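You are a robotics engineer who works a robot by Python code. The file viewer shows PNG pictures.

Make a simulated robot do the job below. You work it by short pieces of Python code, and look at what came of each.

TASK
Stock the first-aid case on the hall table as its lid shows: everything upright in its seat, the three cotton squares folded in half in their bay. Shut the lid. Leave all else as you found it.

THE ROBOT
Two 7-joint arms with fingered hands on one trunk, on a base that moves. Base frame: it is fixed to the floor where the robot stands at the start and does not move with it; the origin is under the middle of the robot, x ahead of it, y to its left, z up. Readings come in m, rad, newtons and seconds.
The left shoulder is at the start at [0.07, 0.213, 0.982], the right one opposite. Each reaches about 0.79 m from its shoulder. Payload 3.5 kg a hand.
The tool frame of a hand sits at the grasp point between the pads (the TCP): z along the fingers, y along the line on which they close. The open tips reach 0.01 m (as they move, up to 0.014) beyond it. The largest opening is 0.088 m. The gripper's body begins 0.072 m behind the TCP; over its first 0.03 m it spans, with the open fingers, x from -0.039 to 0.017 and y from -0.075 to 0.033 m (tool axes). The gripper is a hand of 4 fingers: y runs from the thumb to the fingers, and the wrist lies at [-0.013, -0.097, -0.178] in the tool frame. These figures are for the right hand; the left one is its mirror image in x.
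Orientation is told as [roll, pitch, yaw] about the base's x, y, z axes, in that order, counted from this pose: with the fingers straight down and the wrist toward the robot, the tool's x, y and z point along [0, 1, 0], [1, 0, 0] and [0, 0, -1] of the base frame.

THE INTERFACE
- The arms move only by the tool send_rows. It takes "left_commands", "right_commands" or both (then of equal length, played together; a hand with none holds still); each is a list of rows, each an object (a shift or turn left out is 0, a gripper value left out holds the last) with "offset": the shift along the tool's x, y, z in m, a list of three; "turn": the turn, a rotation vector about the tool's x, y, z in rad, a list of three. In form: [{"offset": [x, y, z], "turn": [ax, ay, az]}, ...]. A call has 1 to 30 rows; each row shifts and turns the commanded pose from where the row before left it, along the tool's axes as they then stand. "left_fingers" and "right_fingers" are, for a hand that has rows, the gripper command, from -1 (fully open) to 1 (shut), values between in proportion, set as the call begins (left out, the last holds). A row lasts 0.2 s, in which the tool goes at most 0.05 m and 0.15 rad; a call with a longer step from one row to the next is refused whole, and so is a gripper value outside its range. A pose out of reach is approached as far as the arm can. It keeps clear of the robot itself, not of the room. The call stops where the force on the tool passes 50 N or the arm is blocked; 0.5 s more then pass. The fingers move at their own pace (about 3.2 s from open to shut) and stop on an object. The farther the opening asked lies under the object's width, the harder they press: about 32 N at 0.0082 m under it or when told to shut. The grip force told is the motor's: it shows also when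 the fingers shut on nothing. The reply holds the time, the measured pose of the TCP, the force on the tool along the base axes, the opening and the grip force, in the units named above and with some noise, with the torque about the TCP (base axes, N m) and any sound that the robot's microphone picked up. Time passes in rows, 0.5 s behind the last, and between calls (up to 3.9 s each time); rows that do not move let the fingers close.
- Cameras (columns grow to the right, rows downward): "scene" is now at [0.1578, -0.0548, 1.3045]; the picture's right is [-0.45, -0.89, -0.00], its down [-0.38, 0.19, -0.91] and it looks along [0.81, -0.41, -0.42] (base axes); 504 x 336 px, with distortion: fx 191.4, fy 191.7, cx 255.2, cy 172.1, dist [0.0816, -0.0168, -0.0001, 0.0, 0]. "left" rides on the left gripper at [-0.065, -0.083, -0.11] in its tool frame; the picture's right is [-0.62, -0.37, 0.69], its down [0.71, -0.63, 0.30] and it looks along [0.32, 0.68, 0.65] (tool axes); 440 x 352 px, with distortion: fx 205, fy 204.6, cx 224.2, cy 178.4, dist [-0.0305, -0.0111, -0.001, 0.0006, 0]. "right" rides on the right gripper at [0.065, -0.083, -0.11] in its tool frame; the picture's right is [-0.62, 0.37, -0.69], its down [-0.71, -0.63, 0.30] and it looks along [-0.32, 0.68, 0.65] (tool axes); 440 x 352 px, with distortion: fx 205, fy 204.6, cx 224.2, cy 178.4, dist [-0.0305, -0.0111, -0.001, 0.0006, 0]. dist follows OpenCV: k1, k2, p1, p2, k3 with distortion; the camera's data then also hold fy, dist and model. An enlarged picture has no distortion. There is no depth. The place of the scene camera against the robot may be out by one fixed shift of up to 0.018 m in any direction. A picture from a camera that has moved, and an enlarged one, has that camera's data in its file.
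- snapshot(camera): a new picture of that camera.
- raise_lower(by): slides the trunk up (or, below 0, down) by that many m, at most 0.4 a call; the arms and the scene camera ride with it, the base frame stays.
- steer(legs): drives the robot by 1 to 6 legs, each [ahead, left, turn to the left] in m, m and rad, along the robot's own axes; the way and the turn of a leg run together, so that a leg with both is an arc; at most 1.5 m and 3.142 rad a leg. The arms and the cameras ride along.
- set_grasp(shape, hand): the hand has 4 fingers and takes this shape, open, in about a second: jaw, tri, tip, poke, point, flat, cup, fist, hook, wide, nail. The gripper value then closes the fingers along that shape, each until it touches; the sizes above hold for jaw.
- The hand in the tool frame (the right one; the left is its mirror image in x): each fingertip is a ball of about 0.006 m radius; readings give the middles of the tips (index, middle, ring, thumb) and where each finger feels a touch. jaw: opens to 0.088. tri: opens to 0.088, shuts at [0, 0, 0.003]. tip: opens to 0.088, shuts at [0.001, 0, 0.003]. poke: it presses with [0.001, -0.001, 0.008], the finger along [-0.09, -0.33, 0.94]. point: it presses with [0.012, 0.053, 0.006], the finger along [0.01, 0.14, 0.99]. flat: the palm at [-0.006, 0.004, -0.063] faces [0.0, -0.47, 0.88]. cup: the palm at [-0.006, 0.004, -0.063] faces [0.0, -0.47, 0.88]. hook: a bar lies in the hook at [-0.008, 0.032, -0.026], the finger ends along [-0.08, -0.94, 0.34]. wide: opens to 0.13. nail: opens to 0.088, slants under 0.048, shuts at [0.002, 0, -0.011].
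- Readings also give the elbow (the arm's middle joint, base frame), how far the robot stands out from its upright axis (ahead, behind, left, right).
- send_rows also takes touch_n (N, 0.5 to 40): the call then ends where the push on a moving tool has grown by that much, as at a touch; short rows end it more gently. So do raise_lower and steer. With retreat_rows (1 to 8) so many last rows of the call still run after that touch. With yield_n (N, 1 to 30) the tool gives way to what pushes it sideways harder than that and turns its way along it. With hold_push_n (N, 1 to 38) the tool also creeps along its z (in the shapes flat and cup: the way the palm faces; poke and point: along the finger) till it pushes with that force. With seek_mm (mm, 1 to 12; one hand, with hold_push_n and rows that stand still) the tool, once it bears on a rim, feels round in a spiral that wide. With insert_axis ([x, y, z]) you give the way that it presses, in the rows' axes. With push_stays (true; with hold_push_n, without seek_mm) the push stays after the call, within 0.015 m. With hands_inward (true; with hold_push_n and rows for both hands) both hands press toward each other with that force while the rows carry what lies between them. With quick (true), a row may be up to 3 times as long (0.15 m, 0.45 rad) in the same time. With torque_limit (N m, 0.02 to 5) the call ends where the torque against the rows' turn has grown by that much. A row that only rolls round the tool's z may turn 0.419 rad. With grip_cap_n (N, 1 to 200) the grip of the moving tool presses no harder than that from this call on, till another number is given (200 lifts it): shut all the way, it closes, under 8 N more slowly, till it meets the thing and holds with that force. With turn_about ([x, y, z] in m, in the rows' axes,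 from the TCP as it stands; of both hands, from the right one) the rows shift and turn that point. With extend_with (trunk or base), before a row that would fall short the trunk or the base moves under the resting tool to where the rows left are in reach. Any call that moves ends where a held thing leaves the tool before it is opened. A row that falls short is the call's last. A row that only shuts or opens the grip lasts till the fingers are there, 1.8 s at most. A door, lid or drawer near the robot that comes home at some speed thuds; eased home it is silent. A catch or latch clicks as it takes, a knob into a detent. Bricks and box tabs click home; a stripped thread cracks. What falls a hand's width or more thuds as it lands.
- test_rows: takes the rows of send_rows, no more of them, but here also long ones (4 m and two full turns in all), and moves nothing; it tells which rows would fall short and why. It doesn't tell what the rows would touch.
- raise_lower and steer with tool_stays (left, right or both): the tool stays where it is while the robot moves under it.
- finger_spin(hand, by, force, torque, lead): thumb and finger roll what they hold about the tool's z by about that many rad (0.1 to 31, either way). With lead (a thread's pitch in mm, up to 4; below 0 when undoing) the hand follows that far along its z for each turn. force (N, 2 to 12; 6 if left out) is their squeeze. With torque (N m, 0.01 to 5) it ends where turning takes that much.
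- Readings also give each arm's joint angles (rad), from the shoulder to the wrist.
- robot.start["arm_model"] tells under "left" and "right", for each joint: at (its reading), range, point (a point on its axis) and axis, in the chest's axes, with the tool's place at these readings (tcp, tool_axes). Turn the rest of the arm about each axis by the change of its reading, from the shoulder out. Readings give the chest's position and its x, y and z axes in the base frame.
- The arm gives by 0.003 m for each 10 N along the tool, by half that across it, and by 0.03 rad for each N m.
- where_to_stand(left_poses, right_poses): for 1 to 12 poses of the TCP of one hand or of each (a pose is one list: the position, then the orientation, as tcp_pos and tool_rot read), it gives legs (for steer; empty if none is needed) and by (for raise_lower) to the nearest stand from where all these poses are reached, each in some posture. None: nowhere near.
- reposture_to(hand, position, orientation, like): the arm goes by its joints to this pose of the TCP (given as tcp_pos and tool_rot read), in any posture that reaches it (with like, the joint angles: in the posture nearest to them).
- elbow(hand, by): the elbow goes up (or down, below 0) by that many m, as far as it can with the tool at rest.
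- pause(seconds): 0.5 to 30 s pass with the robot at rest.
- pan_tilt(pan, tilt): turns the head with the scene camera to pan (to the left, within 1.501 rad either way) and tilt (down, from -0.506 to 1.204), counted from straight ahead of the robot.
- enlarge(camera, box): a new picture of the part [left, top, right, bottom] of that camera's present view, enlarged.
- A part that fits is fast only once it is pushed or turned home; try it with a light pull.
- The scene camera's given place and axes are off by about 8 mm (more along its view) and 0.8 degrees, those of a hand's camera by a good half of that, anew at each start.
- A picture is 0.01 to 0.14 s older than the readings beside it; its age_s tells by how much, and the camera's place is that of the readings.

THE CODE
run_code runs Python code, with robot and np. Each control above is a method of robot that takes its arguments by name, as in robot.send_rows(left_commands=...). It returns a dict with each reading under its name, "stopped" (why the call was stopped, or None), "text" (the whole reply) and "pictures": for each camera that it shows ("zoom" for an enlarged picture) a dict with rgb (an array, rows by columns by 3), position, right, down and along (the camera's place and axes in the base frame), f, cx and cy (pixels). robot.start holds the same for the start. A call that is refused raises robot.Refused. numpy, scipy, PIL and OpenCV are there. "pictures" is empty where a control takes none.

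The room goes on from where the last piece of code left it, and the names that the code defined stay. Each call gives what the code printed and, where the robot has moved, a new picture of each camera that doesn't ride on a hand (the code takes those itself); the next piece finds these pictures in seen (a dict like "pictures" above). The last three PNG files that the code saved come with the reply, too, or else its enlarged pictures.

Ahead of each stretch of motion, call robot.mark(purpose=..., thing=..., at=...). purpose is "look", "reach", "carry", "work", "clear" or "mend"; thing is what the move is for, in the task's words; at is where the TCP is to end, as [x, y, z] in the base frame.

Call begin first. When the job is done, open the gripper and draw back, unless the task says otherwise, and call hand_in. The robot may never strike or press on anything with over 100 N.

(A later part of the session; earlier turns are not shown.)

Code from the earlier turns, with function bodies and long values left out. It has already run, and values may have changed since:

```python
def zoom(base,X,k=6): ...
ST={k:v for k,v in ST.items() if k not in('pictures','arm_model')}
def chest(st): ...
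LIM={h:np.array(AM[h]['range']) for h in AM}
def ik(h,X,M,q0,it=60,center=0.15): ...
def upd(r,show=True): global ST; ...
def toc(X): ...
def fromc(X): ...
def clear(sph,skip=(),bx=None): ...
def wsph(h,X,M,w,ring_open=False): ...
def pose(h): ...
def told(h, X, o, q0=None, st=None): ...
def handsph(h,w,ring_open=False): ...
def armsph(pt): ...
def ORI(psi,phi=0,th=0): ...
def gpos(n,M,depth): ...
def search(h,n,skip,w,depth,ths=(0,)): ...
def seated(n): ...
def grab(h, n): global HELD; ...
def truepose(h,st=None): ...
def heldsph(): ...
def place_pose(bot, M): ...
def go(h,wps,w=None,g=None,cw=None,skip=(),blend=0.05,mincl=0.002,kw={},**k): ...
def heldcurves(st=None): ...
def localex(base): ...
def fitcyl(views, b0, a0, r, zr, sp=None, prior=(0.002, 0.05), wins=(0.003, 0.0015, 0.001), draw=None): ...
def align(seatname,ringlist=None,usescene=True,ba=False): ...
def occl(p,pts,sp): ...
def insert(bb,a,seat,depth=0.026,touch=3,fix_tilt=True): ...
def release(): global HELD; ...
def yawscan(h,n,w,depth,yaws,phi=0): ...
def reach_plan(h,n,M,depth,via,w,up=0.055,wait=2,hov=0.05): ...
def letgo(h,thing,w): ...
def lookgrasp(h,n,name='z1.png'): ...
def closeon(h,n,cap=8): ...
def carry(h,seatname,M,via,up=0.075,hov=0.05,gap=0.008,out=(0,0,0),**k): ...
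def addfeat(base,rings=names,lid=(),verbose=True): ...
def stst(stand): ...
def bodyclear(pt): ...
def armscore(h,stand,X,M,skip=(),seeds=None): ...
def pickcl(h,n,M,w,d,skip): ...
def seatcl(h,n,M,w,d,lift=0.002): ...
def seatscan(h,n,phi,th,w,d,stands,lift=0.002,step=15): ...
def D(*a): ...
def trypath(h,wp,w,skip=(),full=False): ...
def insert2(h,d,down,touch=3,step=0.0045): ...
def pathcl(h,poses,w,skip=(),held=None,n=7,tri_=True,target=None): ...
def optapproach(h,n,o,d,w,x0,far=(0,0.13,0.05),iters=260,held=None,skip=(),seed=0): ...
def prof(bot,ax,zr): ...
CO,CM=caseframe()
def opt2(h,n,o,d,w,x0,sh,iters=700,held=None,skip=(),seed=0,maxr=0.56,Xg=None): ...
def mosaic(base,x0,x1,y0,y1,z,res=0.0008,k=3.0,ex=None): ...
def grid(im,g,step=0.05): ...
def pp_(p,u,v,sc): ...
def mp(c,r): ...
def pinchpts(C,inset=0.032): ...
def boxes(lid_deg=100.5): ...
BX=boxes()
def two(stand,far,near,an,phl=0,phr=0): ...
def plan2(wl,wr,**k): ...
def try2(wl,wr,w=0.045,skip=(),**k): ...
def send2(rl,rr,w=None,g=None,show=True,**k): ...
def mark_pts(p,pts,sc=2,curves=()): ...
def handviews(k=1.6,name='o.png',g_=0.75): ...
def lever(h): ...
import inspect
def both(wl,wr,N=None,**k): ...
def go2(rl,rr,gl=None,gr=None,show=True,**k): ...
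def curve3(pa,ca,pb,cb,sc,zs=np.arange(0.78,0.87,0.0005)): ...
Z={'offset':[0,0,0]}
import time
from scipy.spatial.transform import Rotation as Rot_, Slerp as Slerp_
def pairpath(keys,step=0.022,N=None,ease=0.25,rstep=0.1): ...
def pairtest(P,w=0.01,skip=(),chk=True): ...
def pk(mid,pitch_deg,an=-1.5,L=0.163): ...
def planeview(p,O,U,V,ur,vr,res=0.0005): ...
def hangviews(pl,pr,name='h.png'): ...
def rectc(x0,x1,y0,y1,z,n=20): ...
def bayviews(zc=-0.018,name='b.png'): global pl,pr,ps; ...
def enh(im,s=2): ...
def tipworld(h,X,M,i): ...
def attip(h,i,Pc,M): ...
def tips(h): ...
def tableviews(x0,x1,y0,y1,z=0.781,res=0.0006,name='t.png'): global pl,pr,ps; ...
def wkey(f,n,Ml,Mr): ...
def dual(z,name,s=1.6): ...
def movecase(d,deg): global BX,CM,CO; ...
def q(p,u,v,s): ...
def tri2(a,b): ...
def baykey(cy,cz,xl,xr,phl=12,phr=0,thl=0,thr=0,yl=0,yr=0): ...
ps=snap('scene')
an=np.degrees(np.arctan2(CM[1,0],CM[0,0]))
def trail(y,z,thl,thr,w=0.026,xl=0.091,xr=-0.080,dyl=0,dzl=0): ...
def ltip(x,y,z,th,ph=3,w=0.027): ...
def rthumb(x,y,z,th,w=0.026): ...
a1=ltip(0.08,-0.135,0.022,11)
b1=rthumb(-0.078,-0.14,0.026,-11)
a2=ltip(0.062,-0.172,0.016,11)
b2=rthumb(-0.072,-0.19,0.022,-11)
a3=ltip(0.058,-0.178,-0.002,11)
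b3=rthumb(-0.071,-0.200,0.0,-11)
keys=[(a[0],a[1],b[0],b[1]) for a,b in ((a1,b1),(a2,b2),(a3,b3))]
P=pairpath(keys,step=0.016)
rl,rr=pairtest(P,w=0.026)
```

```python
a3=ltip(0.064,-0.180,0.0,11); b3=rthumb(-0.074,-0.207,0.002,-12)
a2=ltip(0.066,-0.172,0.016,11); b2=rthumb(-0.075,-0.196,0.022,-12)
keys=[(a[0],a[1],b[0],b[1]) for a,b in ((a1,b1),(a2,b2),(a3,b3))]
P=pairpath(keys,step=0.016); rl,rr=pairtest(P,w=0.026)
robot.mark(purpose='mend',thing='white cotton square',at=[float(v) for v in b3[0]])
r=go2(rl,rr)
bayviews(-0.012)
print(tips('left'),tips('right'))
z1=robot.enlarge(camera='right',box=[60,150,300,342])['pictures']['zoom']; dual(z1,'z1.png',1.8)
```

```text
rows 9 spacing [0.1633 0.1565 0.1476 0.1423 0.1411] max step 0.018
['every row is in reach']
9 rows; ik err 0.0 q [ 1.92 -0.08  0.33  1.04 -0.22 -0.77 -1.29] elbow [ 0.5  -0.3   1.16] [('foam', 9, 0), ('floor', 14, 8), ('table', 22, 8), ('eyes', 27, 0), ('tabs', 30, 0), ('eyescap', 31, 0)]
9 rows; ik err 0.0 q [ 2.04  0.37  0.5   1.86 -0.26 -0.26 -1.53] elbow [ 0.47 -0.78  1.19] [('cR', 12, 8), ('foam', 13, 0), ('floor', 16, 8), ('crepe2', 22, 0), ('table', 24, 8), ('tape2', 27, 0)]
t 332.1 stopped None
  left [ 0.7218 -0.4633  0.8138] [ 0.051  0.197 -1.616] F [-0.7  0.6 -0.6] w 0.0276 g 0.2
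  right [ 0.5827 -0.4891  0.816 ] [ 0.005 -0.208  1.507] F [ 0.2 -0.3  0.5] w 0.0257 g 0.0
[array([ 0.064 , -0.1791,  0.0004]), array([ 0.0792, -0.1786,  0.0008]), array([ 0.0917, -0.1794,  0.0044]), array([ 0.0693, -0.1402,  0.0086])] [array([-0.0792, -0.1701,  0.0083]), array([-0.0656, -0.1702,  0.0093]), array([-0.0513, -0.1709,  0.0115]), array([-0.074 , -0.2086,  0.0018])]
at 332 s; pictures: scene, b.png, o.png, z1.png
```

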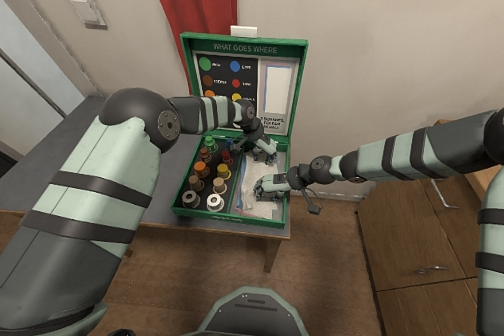

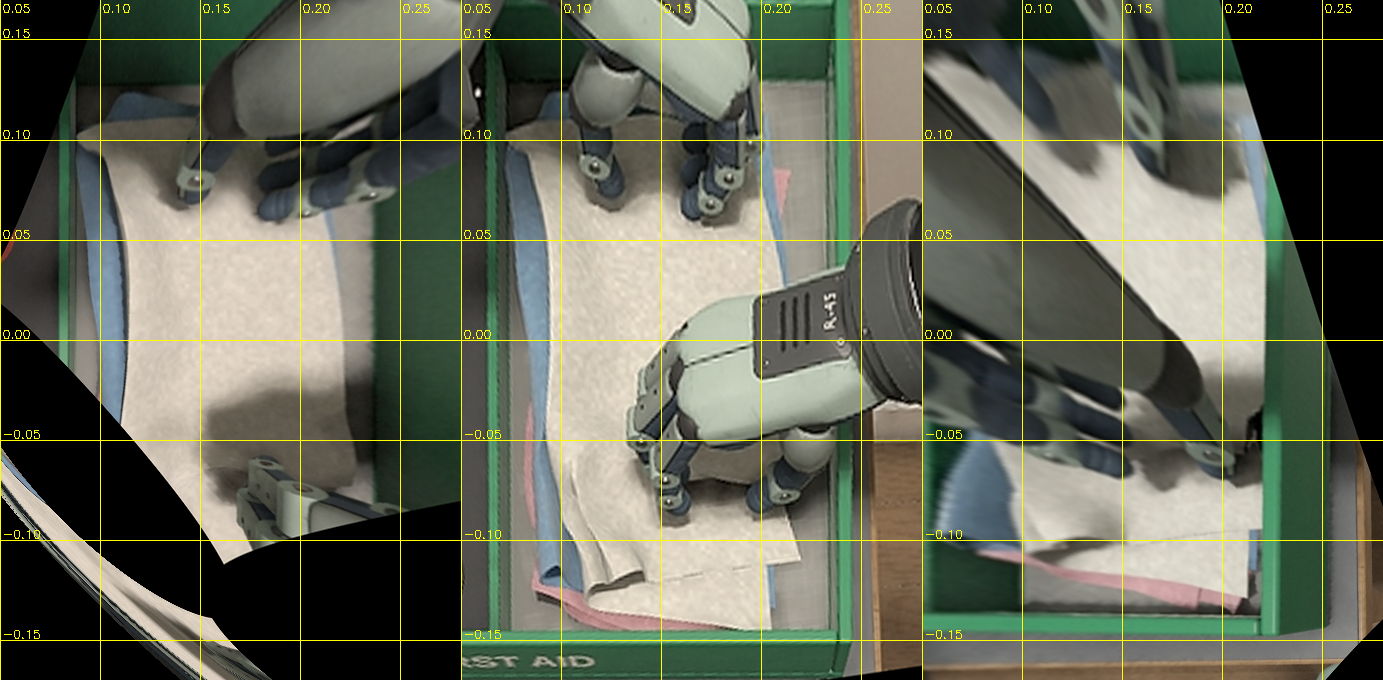

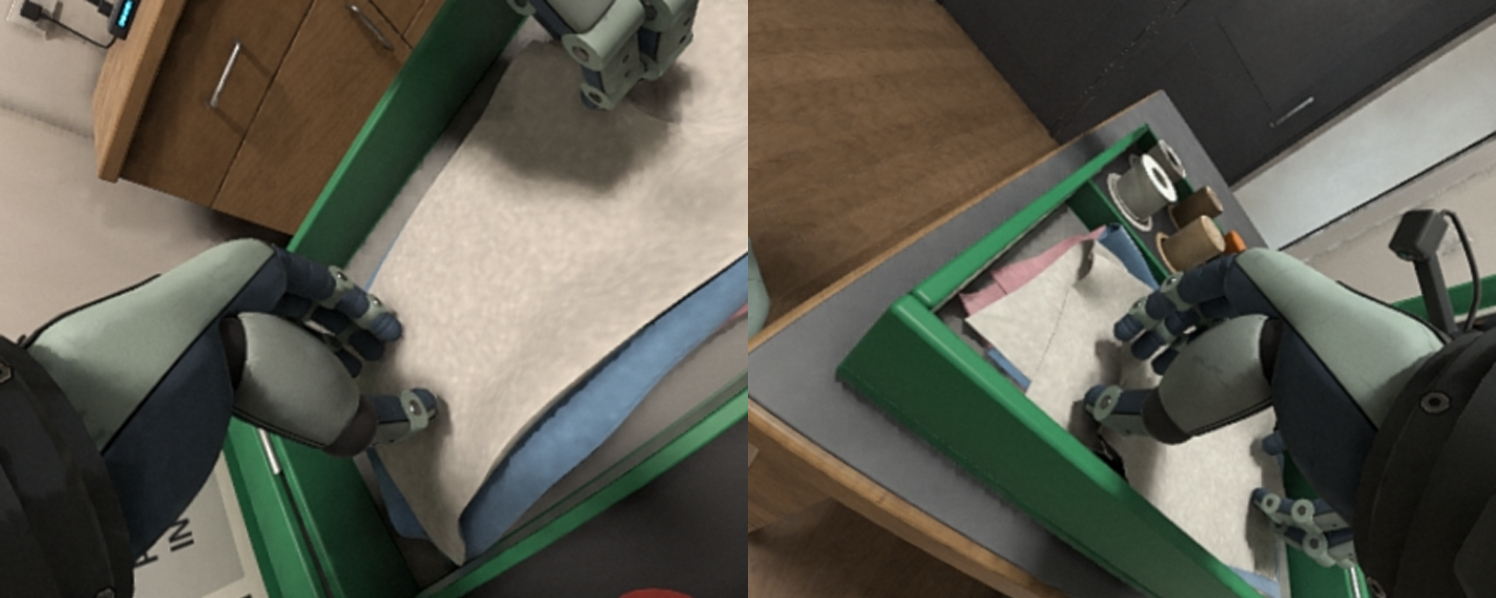

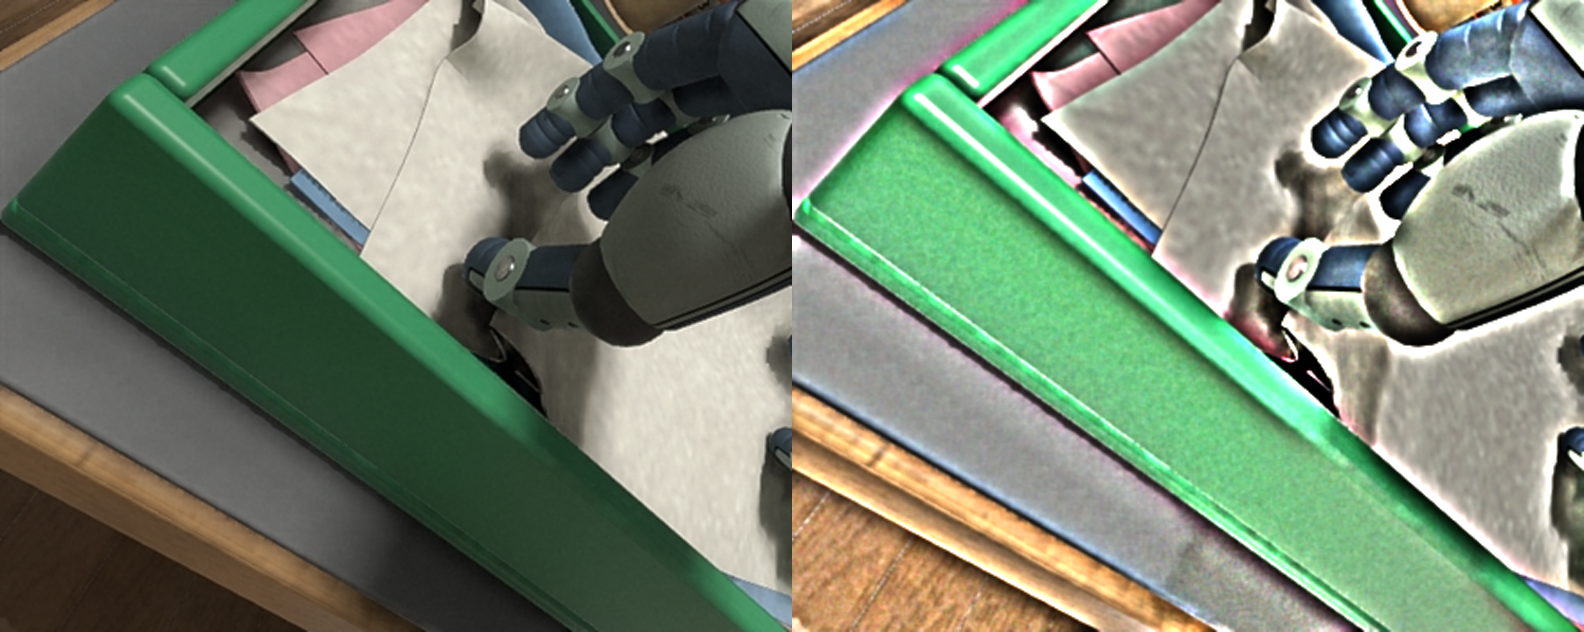

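```python
XL,ML=pose('left'); XR,MR=pose('right')
def rowsto(M,d,n): return [{'offset':[float(v) for v in M.T@(CM@np.array(d))/n]} for i in range(n)]
robot.mark(purpose='mend',thing='white cotton square',at=[float(v) for v in XR+CM@np.array([-0.032,0,-0.01])])
r=go2(rowsto(ML,[0,0,-0.003],2)+[Z]*3,rowsto(MR,[-0.005,-0.003,-0.002],2)+[Z]*3,hold_push_n=1.5)
print(tips('left'),tips('right'))
if ST['left_contact_force'][2]>0.4 and ST['right_contact_force'][2]>0.9:
    XR,MR=pose('right')
    r=go2([Z]*6,rowsto(MR,[-0.027,0.003,0],6),hold_push_n=1.5)
    print(tips('left'),tips('right'))
bayviews(-0.012)
dual(zoom(ps,fromc([-0.09,-0.17,-0.012]),7),'z2.png')
```

```text
t 333.4 stopped None
  left [ 0.7218 -0.4626  0.8067] [ 0.049  0.197 -1.616] F [-0.7  0.5 -0.6] w 0.0276 g 0.3
  right [ 0.5772 -0.491   0.8121] [ 0.005 -0.208  1.508] F [ 0.4 -0.2  0.4] w 0.0257 g 0.0
[array([ 0.064 , -0.1784, -0.0067]), array([ 0.0792, -0.1779, -0.0063]), array([ 0.0917, -0.1787, -0.0027]), array([ 0.0693, -0.1395,  0.0015])] [array([-0.0845, -0.1724,  0.0045]), array([-0.0709, -0.1724,  0.0055]), array([-0.0566, -0.1731,  0.0076]), array([-0.0794, -0.2108, -0.0021])]
at 334 s; pictures: scene, b.png, o.png, z2.png
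```

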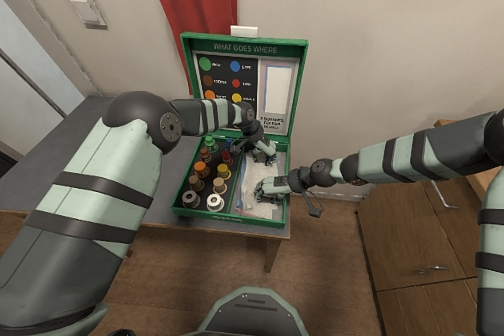

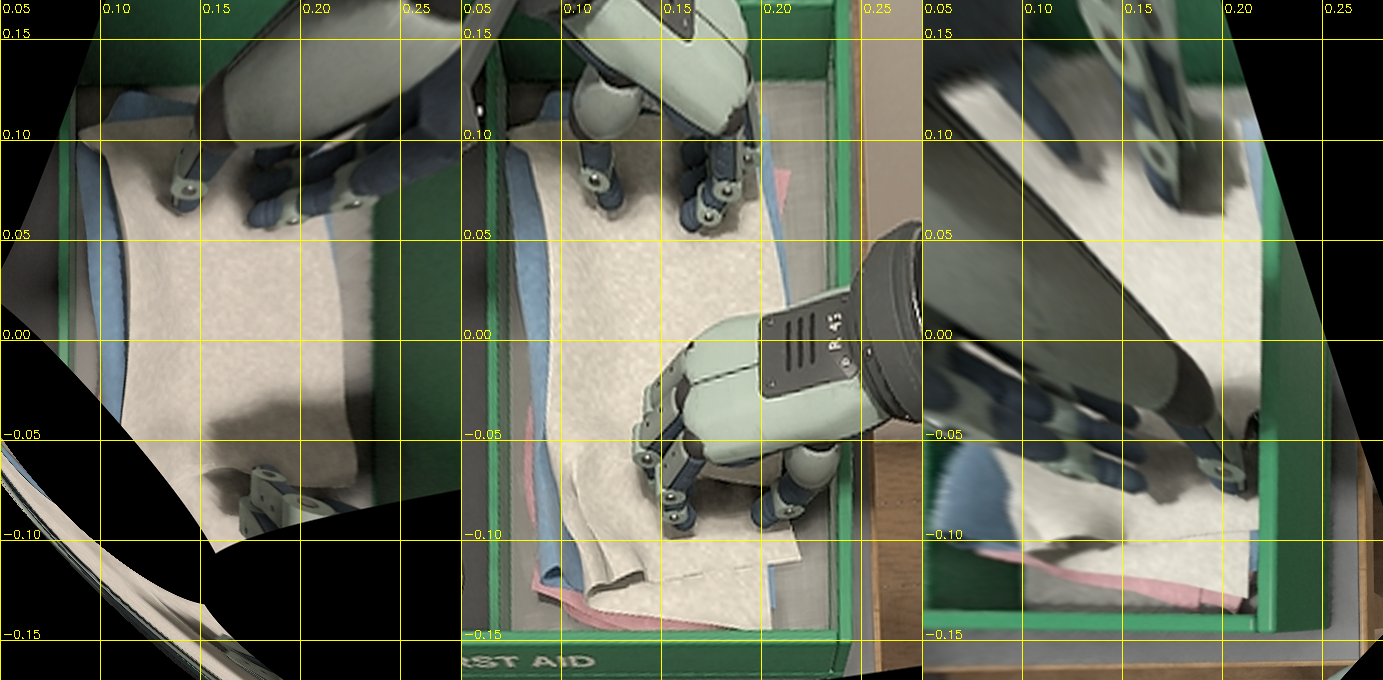

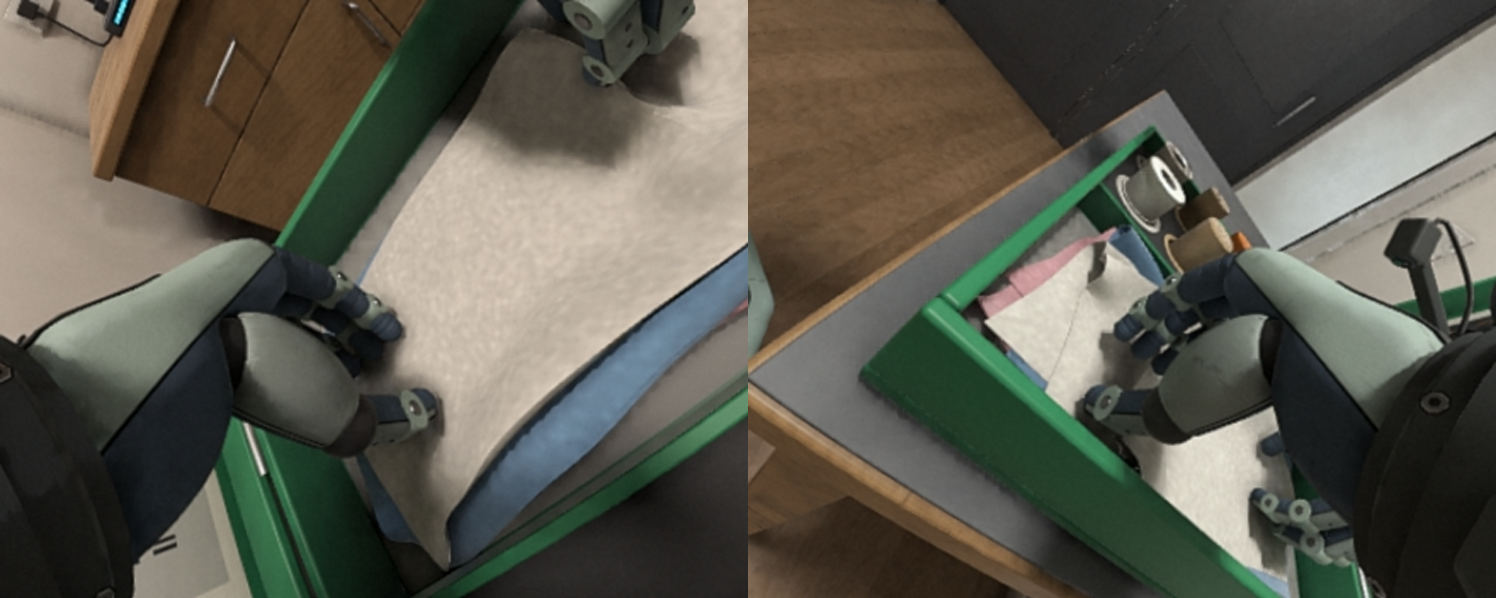

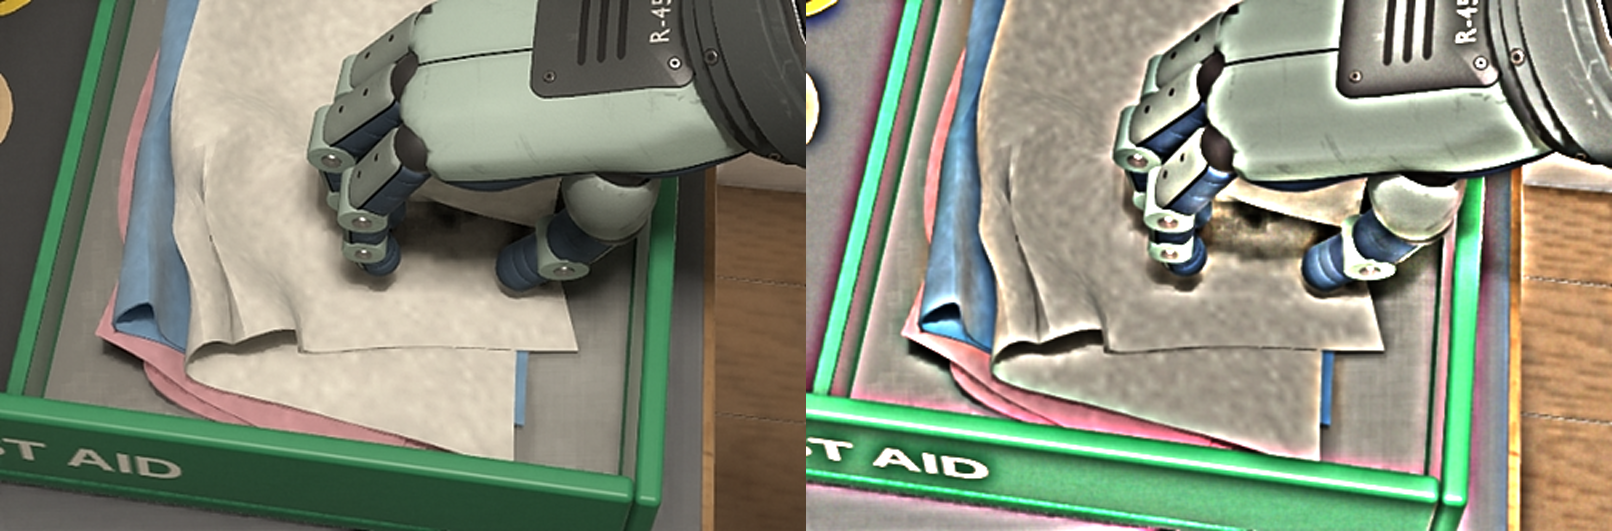

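```python
XL,ML=pose('left'); XR,MR=pose('right')
r=go2(rowsto(ML,[0,0,-0.001],2)+[Z]*2,rowsto(MR,[0,-0.001,-0.003],2)+[Z]*2,hold_push_n=2.2)
print(tips('left'),tips('right'))
if ST['left_contact_force'][2]>0.4 and ST['right_contact_force'][2]>1.0:
    XR,MR=pose('right')
    r=go2([Z]*6,rowsto(MR,[-0.027,0.003,0],6),hold_push_n=2)
    print(tips('left'),tips('right'))
bayviews(-0.012)
dual(zoom(ps,fromc([-0.09,-0.17,-0.012]),7),'z2.png')
```

```text
t 334.6 stopped None
  left [ 0.7224 -0.4625  0.8038] [ 0.051  0.195 -1.616] F [-1.2 -0.3  2.3] w 0.0276 g 0.1
  right [ 0.5774 -0.4915  0.8071] [ 0.005 -0.206  1.508] F [-0.3 -0.9  1.7] w 0.0257 g 0.1
[array([ 0.0646, -0.1783, -0.0096]), array([ 0.0798, -0.1777, -0.0091]), array([ 0.0923, -0.1785, -0.0055]), array([ 0.0699, -0.1394, -0.0014])] [array([-0.0843, -0.1728, -0.0005]), array([-0.0707, -0.1728,  0.0005]), array([-0.0564, -0.1735,  0.0026]), array([-0.0791, -0.2113, -0.007 ])]
t 336.3 stopped None
  left [ 0.7216 -0.4624  0.8042] [ 0.051  0.195 -1.616] F [-1.2  0.   2.5] w 0.0273 g 0.0
  right [ 0.551  -0.4876  0.807 ] [ 0.003 -0.206  1.51 ] F [ 0.4 -0.4  0.5] w 0.0273 g 0.0
[array([ 0.0645, -0.1779, -0.0108]), array([ 0.079 , -0.1777, -0.0087]), array([ 0.0915, -0.1785, -0.0051]), array([ 0.0691, -0.1393, -0.001 ])] [array([-0.1109, -0.1706, -0.0006]), array([-0.0973, -0.1707,  0.0004]), array([-0.083 , -0.1713,  0.0026]), array([-0.1069, -0.2088, -0.0076])]
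at 336 s; pictures: scene, b.png, o.png, z2.png
```

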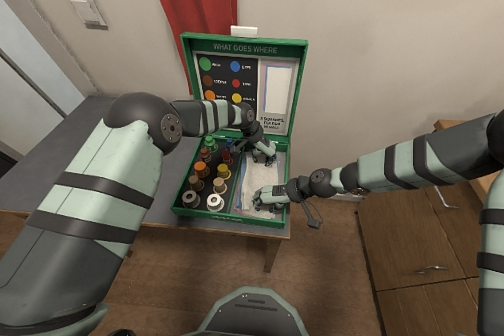

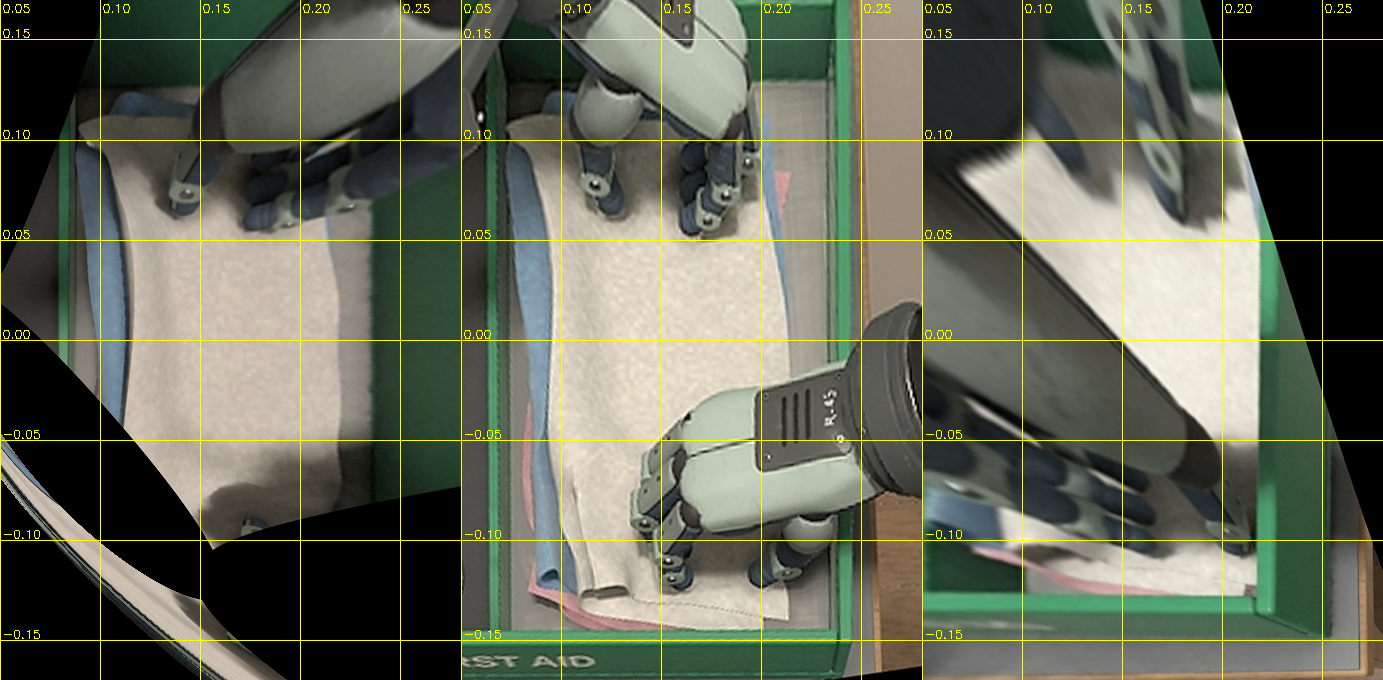

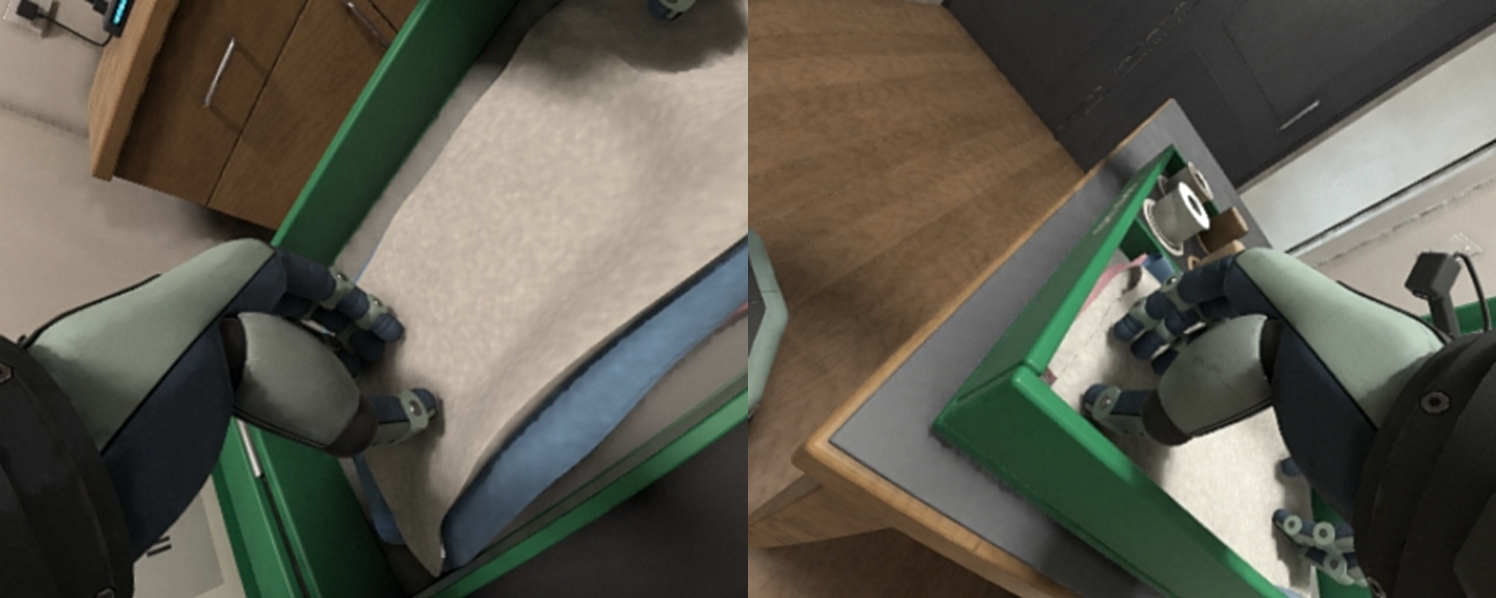

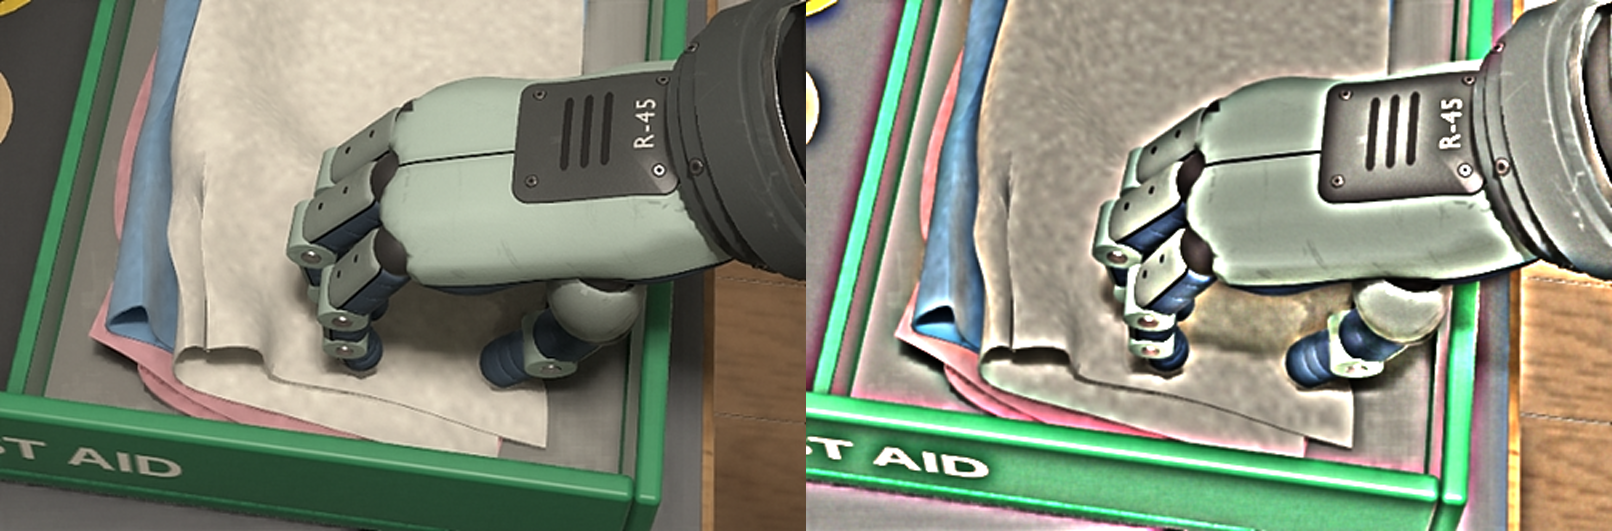

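```python
print({k:(np.round(toc(BX[k][0]),4),np.round(BX[k][2],4)) for k in BX if k.startswith('lid')})
b0=boxes(0.0); print({k:(np.round(toc(b0[k][0]),4),np.round(b0[k][2],4)) for k in b0 if k.startswith('lid')})
print(armscore('left',(0.2,-0.45,0,0.1),np.array([0.7,-0.4,1.0]),D(-60,0)))
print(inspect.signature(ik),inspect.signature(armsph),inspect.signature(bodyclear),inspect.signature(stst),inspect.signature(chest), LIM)
print(np.round(D(0,0,30),2))
dual(zoom(ps,np.array([0.885,-0.39,1.125]),8),'z2.png')
```

```text
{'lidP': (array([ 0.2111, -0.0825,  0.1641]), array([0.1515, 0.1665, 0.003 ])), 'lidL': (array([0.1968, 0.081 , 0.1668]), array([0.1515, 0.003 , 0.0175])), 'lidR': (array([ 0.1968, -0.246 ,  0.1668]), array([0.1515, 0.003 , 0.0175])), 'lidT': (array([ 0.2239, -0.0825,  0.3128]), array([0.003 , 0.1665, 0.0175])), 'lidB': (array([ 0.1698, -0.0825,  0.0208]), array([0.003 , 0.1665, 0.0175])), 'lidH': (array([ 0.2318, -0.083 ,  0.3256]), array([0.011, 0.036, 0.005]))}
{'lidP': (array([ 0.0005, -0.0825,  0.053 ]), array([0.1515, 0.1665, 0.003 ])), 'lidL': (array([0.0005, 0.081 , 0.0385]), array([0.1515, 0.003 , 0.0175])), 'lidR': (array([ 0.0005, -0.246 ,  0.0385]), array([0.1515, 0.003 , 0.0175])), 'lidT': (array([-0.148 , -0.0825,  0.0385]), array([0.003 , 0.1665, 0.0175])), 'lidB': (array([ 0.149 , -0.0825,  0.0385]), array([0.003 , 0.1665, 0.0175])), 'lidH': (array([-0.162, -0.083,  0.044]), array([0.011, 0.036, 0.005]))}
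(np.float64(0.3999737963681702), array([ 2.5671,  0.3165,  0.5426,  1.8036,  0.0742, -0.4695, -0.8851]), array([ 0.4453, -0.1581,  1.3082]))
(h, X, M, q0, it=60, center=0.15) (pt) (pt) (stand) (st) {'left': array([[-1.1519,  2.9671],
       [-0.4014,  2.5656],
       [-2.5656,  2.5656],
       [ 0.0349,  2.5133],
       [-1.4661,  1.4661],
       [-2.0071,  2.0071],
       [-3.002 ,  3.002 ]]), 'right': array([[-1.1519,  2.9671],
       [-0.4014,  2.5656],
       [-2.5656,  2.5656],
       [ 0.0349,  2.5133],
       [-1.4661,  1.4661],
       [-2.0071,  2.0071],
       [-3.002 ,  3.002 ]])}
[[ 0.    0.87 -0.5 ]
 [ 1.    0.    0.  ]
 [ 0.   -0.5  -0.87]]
at 336 s; pictures: z2.png
```

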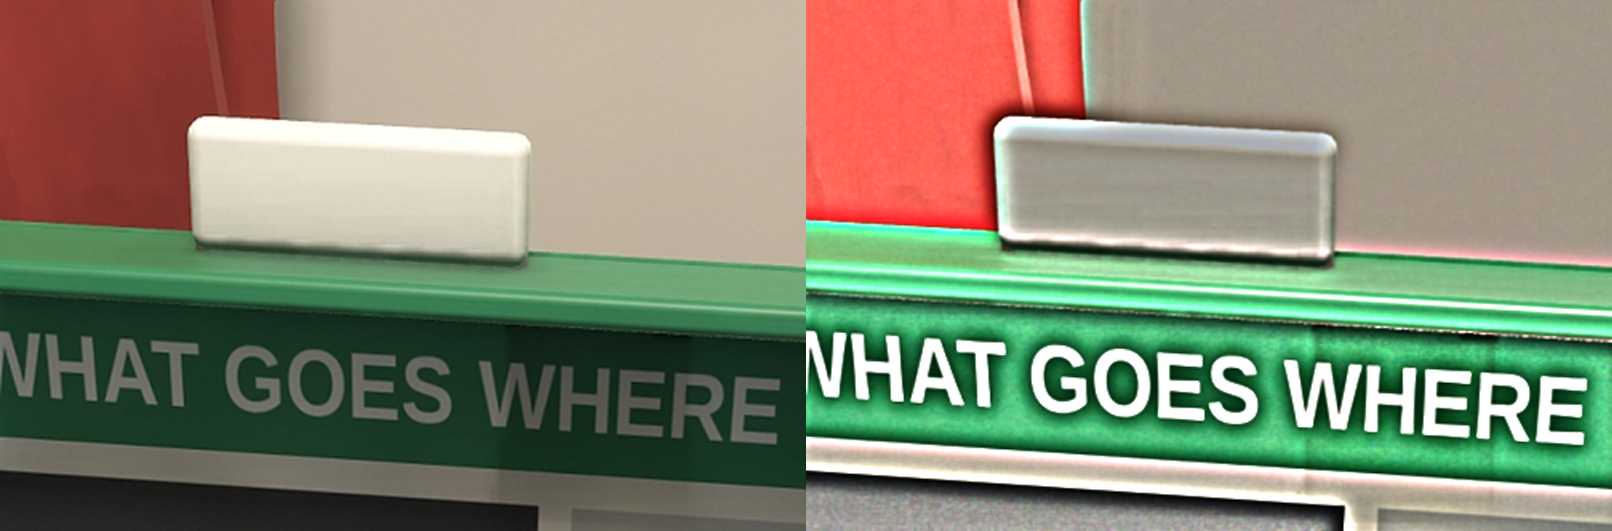

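```python
def lidframe(th):
    t=np.radians(th); r=CM@np.array([-np.cos(t),0,np.sin(t)]); n=CM@np.array([np.sin(t),0,np.cos(t)]); return r,n,CM[:,1]
def lidpt(th,r_,n_,cy=-0.083):
    r,n,a=lidframe(th); return fromc([0.152,cy,0.021])+r*r_+n*n_
def lidM(h,thh,beta):
    r,n,a=lidframe(thh); b=np.radians(beta); s=-1 if h=='left' else 1
    z=-np.cos(b)*r+s*np.sin(b)*a; y=n; x=np.cross(y,z); return np.c_[x,y,z]
t0=time.time(); res=[]
for h,stands in (('left',[(0.144,-0.475,0,0.1),(0.144,-0.475,0,0.22),(0.2,-0.475,0,0.1),(0.2,-0.475,0,0.2)]),('right',[(0.144,-0.475,0,0.22),(0.2,-0.475,0,0.2),(0.2,-0.3,0,0.1),(0.2,-0.3,0,0.2)])):
    for stand in stands:
        for beta in (20,40,60):
            o=[]
            for th,thh in ((100.5,85),(60,60),(30,42),(0,25)):
                s=armscore(h,stand,lidpt(th,0.315,0.023),lidM(h,thh,beta),skip=[k for k in BX if k.startswith('lid')])
                o.append(None if s is None or s[1] is None else round(float(s[0]),2))
            print(h,stand,beta,o)
print(time.time()-t0)
```

```text
left (0.144, -0.475, 0, 0.1) 20 [-0.03, 0.33, -0.22, 0.13]
left (0.144, -0.475, 0, 0.1) 40 [-0.01, 0.28, -0.14, 0.25]
left (0.144, -0.475, 0, 0.1) 60 [-0.0, 0.45, 0.04, 0.35]
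left (0.144, -0.475, 0, 0.22) 20 [0.25, 0.26, -0.05, 0.3]
left (0.144, -0.475, 0, 0.22) 40 [0.28, 0.32, 0.09, 0.21]
left (0.144, -0.475, 0, 0.22) 60 [0.17, 0.48, 0.33, 0.22]
left (0.2, -0.475, 0, 0.1) 20 [0.49, 0.15, -0.3, -0.0]
left (0.2, -0.475, 0, 0.1) 40 [0.62, 0.17, -0.31, 0.16]
left (0.2, -0.475, 0, 0.1) 60 [0.68, 0.23, -0.12, 0.33]
left (0.2, -0.475, 0, 0.2) 20 [0.57, 0.04, -0.13, 0.1]
left (0.2, -0.475, 0, 0.2) 40 [0.77, 0.09, -0.1, 0.21]
left (0.2, -0.475, 0, 0.2) 60 [0.78, 0.23, 0.1, 0.23]
right (0.144, -0.475, 0, 0.22) 20 [-0.08, 0.16, 0.03, -0.13]
right (0.144, -0.475, 0, 0.22) 40 [-0.01, 0.28, 0.2, -0.03]
right (0.144, -0.475, 0, 0.22) 60 [0.17, 0.54, 0.27, 0.21]
right (0.2, -0.475, 0, 0.2) 20 [0.08, -0.04, -0.1, -0.23]
right (0.2, -0.475, 0, 0.2) 40 [0.28, 0.25, -0.04, -0.2]
right (0.2, -0.475, 0, 0.2) 60 [0.43, 0.32, 0.17, -0.09]
right (0.2, -0.3, 0, 0.1) 20 [0.38, -0.26, -0.35, -0.05]
right (0.2, -0.3, 0, 0.1) 40 [0.56, 0.04, -0.39, 0.14]
right (0.2, -0.3, 0, 0.1) 60 [0.67, 0.18, -0.17, 0.26]
right (0.2, -0.3, 0, 0.2) 20 [0.41, 0.03, -0.17, -0.02]
right (0.2, -0.3, 0, 0.2) 40 [0.6, 0.05, -0.13, 0.13]
right (0.2, -0.3, 0, 0.2) 60 [0.78, 0.17, 0.03, 0.17]
3.151876449584961
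at 336 s; pictures: none, as the robot has not moved
```

```python
robot.mark(purpose='clear',thing='white cotton square',at=[float(v) for v in pose('right')[0]+[0,0,0.125]])
r=robot.raise_lower(by=0.125); upd(r,False)
print(r['stopped'],r['chest position'],r['left_tcp_pos'],r['right_tcp_pos'])
bayviews(-0.010)
```

```text
None [0.146, -0.4764, 1.2087] [0.7224, -0.462, 0.9262] [0.5508, -0.4871, 0.9306]
at 338 s; pictures: scene, z.png, b.png, o.png
```

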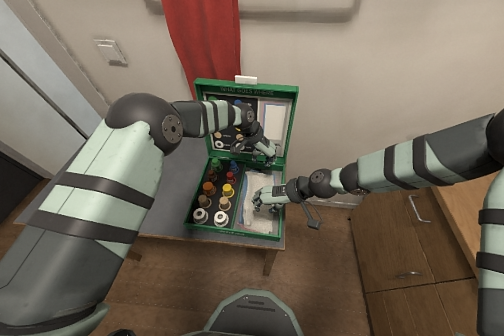

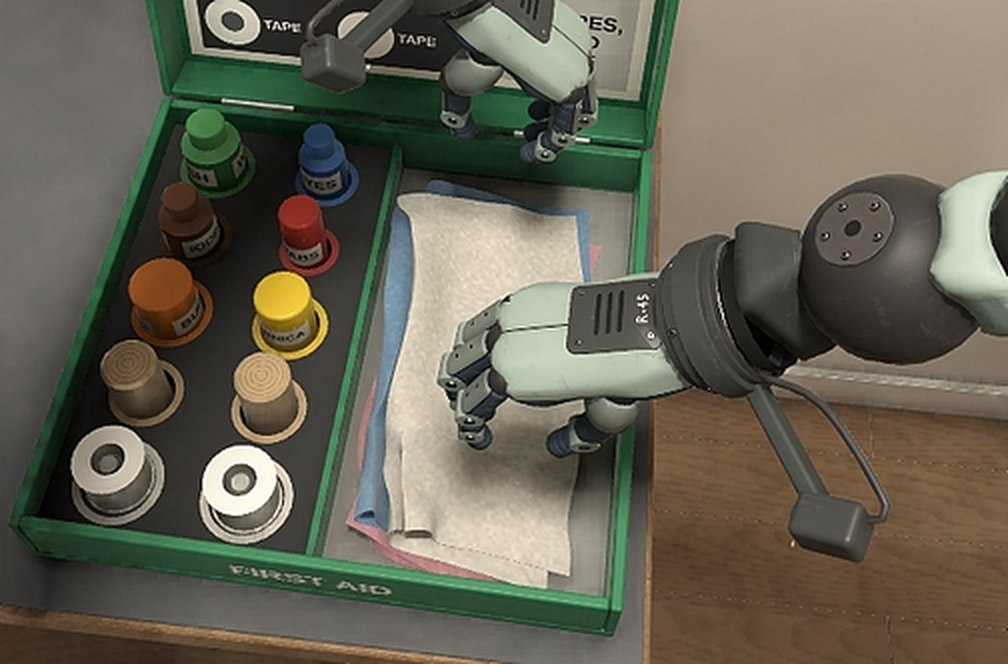

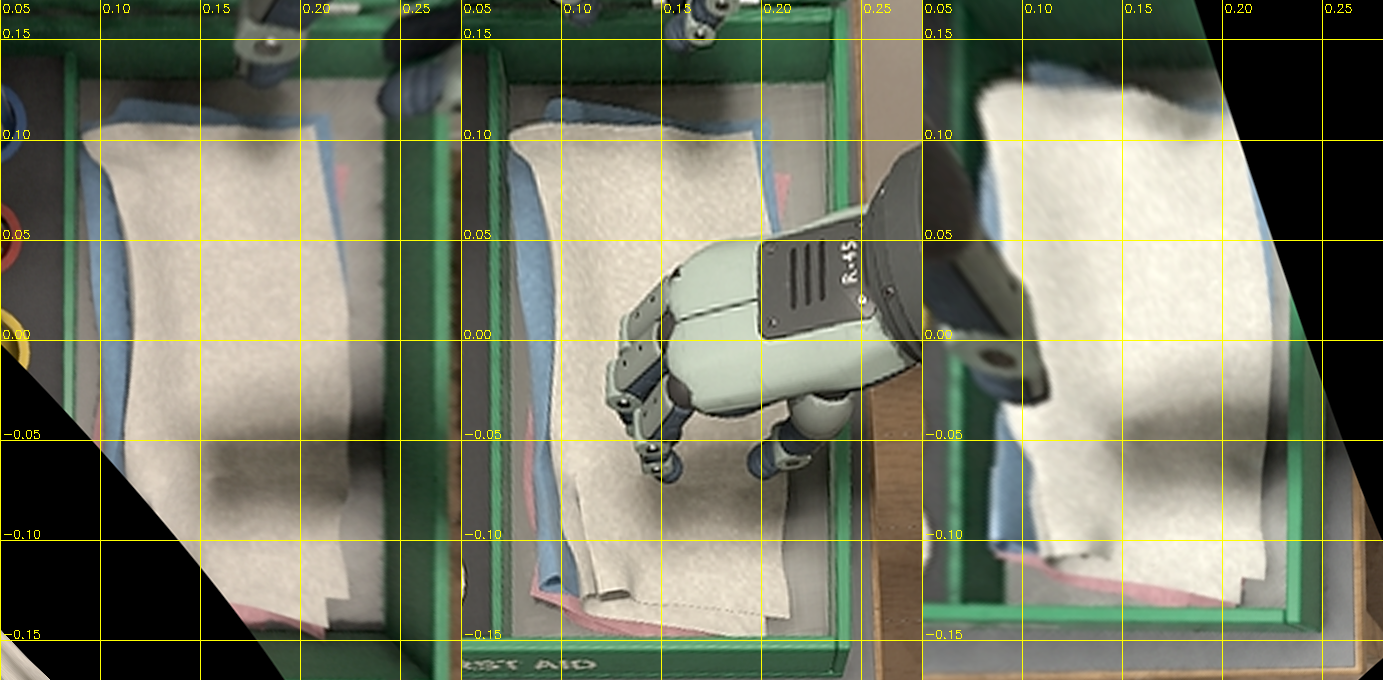

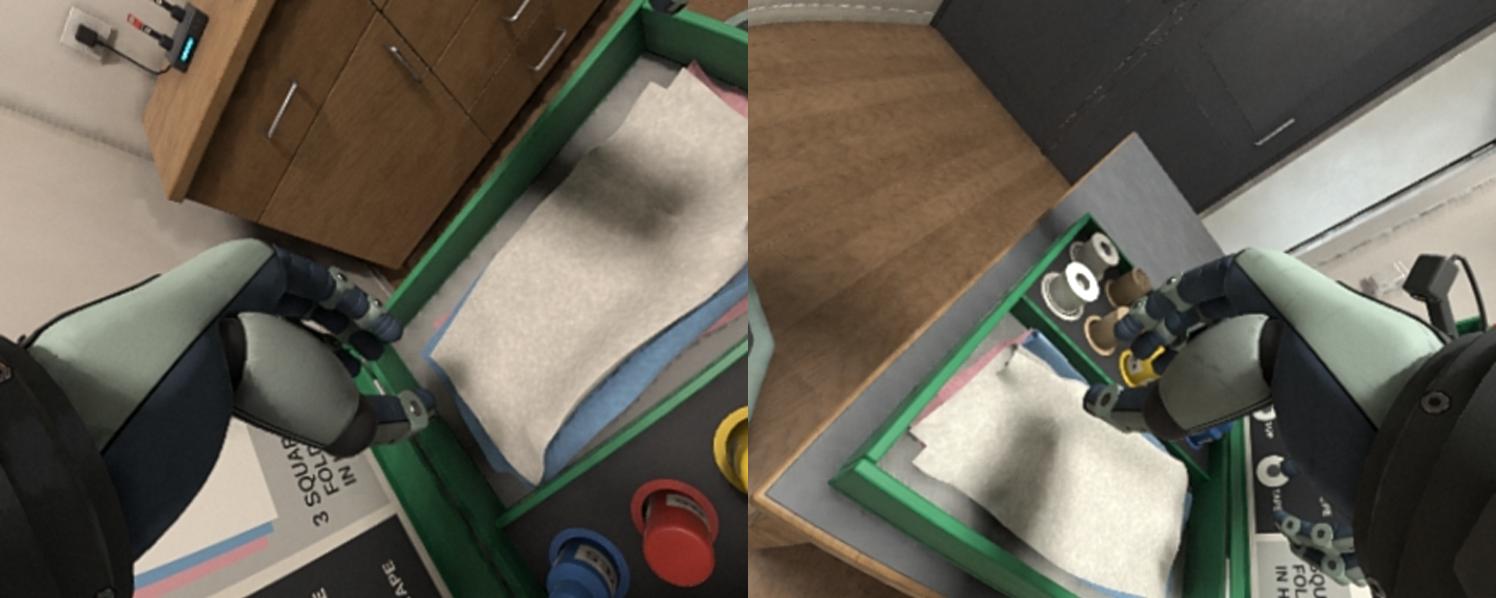

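```python
LID=dict(r=0.3135,n=0.008,cy=-0.078,beta=52,w=0.026)
def thh(th): return float(np.interp(th,[-5,0,30,60,100.5],[18,22,40,60,90]))
def cage(th,back=0.0,dn=0.0):
    M=lidM('left',thh(th),LID['beta']); T_=lidpt(th,LID['r'],LID['n']+dn,LID['cy'])
    return T_+M@np.array([0,LID['w']/2+0.006,-0.002-back]),M
stand=(ST['robot x, y, heading'][0],ST['robot x, y, heading'][1],ST['robot x, y, heading'][2],0.226)
lidk=[k for k in BX if k.startswith('lid')]
for th in (100.5,90,75,60,45,30,15,0,-2):
    X,M=cage(th); s=armscore('left',stand,X,M,skip=lidk)
    c=clear(wsph('left',X,M,LID['w'],True),bx=boxes(max(th,0)))
    print(th,np.round(X,3),round(float(s[0]),2),np.round(s[1],2),sorted([(round(v*1000),n) for n,v in c.items()])[:4])
Xp,Mp=cage(100.5,0.045)
XL,ML=pose('left'); XR,MR=pose('right')
def sl(Ma,Mb,t): return Slerp_([0,1],Rot_.from_matrix(np.array([Ma,Mb])))(t).as_matrix()
wl=[(np.array([0.735,-0.41,1.05]),sl(ML,Mp,0.4),0.08),(np.array([0.80,-0.355,1.165]),sl(ML,Mp,0.85),0.06),told('left',Xp,Mp)]
wr=[(np.array([0.47,-0.66,0.97]),D(75,0,0))]
rl,rr,ok=try2(wl,wr,w=0.042); print(ok,len(rl),Xp)
```

```text
100.5 [ 0.895 -0.388  1.138] -0.07 [ 1.7   0.16  0.87  0.28 -0.06 -0.89  0.04] [(1, 'lidH'), (3, 'lidT'), (10, 'lidP'), (31, 'towel2')]
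90 [ 0.838 -0.385  1.147] 0.83 [ 2.04  0.49  0.7   1.18 -0.18 -0.36 -0.02] [(1, 'lidH'), (3, 'lidT'), (9, 'lidP'), (62, 'lidL')]
75 [ 0.755 -0.381  1.142] 0.76 [ 2.21  0.73  0.59  1.73 -0.28  0.01 -0.29] [(1, 'lidH'), (3, 'lidT'), (7, 'lidP'), (63, 'lidL')]
60 [ 0.677 -0.377  1.116] 0.42 [ 2.2   0.92  0.48  2.09 -0.52  0.24 -0.72] [(1, 'lidH'), (3, 'lidT'), (6, 'lidP'), (63, 'lidL')]
45 [ 0.609 -0.373  1.07 ] 0.23 [ 1.9   1.05  0.45  2.28 -0.89  0.24 -1.3 ] [(1, 'lidH'), (3, 'lidT'), (4, 'lidP'), (64, 'lidL')]
30 [ 0.555 -0.37   1.009] 0.27 [ 1.32  1.08  0.66  2.24 -1.16 -0.02 -1.75] [(1, 'lidH'), (1, 'lidP'), (1, 'lidT'), (65, 'lidL')]
15 [ 0.519 -0.369  0.936] 0.32 [ 0.62  1.04  1.21  1.99 -1.15 -0.35 -1.91] [(-1, 'lidP'), (-1, 'lidT'), (1, 'lidH'), (65, 'lidL')]
0 [ 0.504 -0.368  0.856] 0.19 [ 0.29  0.79  1.48  1.5  -1.28 -0.65 -1.81] [(-4, 'lidP'), (-4, 'lidT'), (0, 'lidH'), (7, 'cF')]
-2 [ 0.503 -0.368  0.845] 0.17 [ 0.24  0.74  1.54  1.4  -1.29 -0.71 -1.78] [(-8, 'lidP'), (-8, 'lidT'), (0, 'lidH'), (4, 'cF')]
17 rows; ik err 0.01 q [ 1.69  0.14  0.91  0.09 -0.   -1.06 -0.02] elbow [ 0.51 -0.25  1.23] [('lidH', 8, 14), ('lidT', 14, 13), ('towel2', 18, 16), ('lidP', 18, 14), ('towel', 38, 16), ('lidL', 68, 16)]
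17 rows; ik err 0.0 q [ 2.64  0.65 -0.09  2.44 -0.13 -0.16 -1.71] elbow [ 0.35 -0.87  1.4 ] [('cR', 91, 0), ('cF', 95, 0), ('floor', 130, 0), ('tape2', 138, 0), ('table', 138, 0), ('crepe2', 144, 0)]
hands apart 0.102 ['left hand would fall short: row 16, 17 (row 16: the arm is stretched; short by 0.004 m and 0.0 rad; no clear posture reaches the last pose from here; it does with the base 0.1 m ahead and 0.0 to the left; it does with the tool turned by [0.367, -0.244, 0.297] rad about the base axes; with extend_with the robot looks for a place from which the rows are in reach)']
False 17 [ 0.8967 -0.3526  1.1657]
at 338 s; pictures: scene
```

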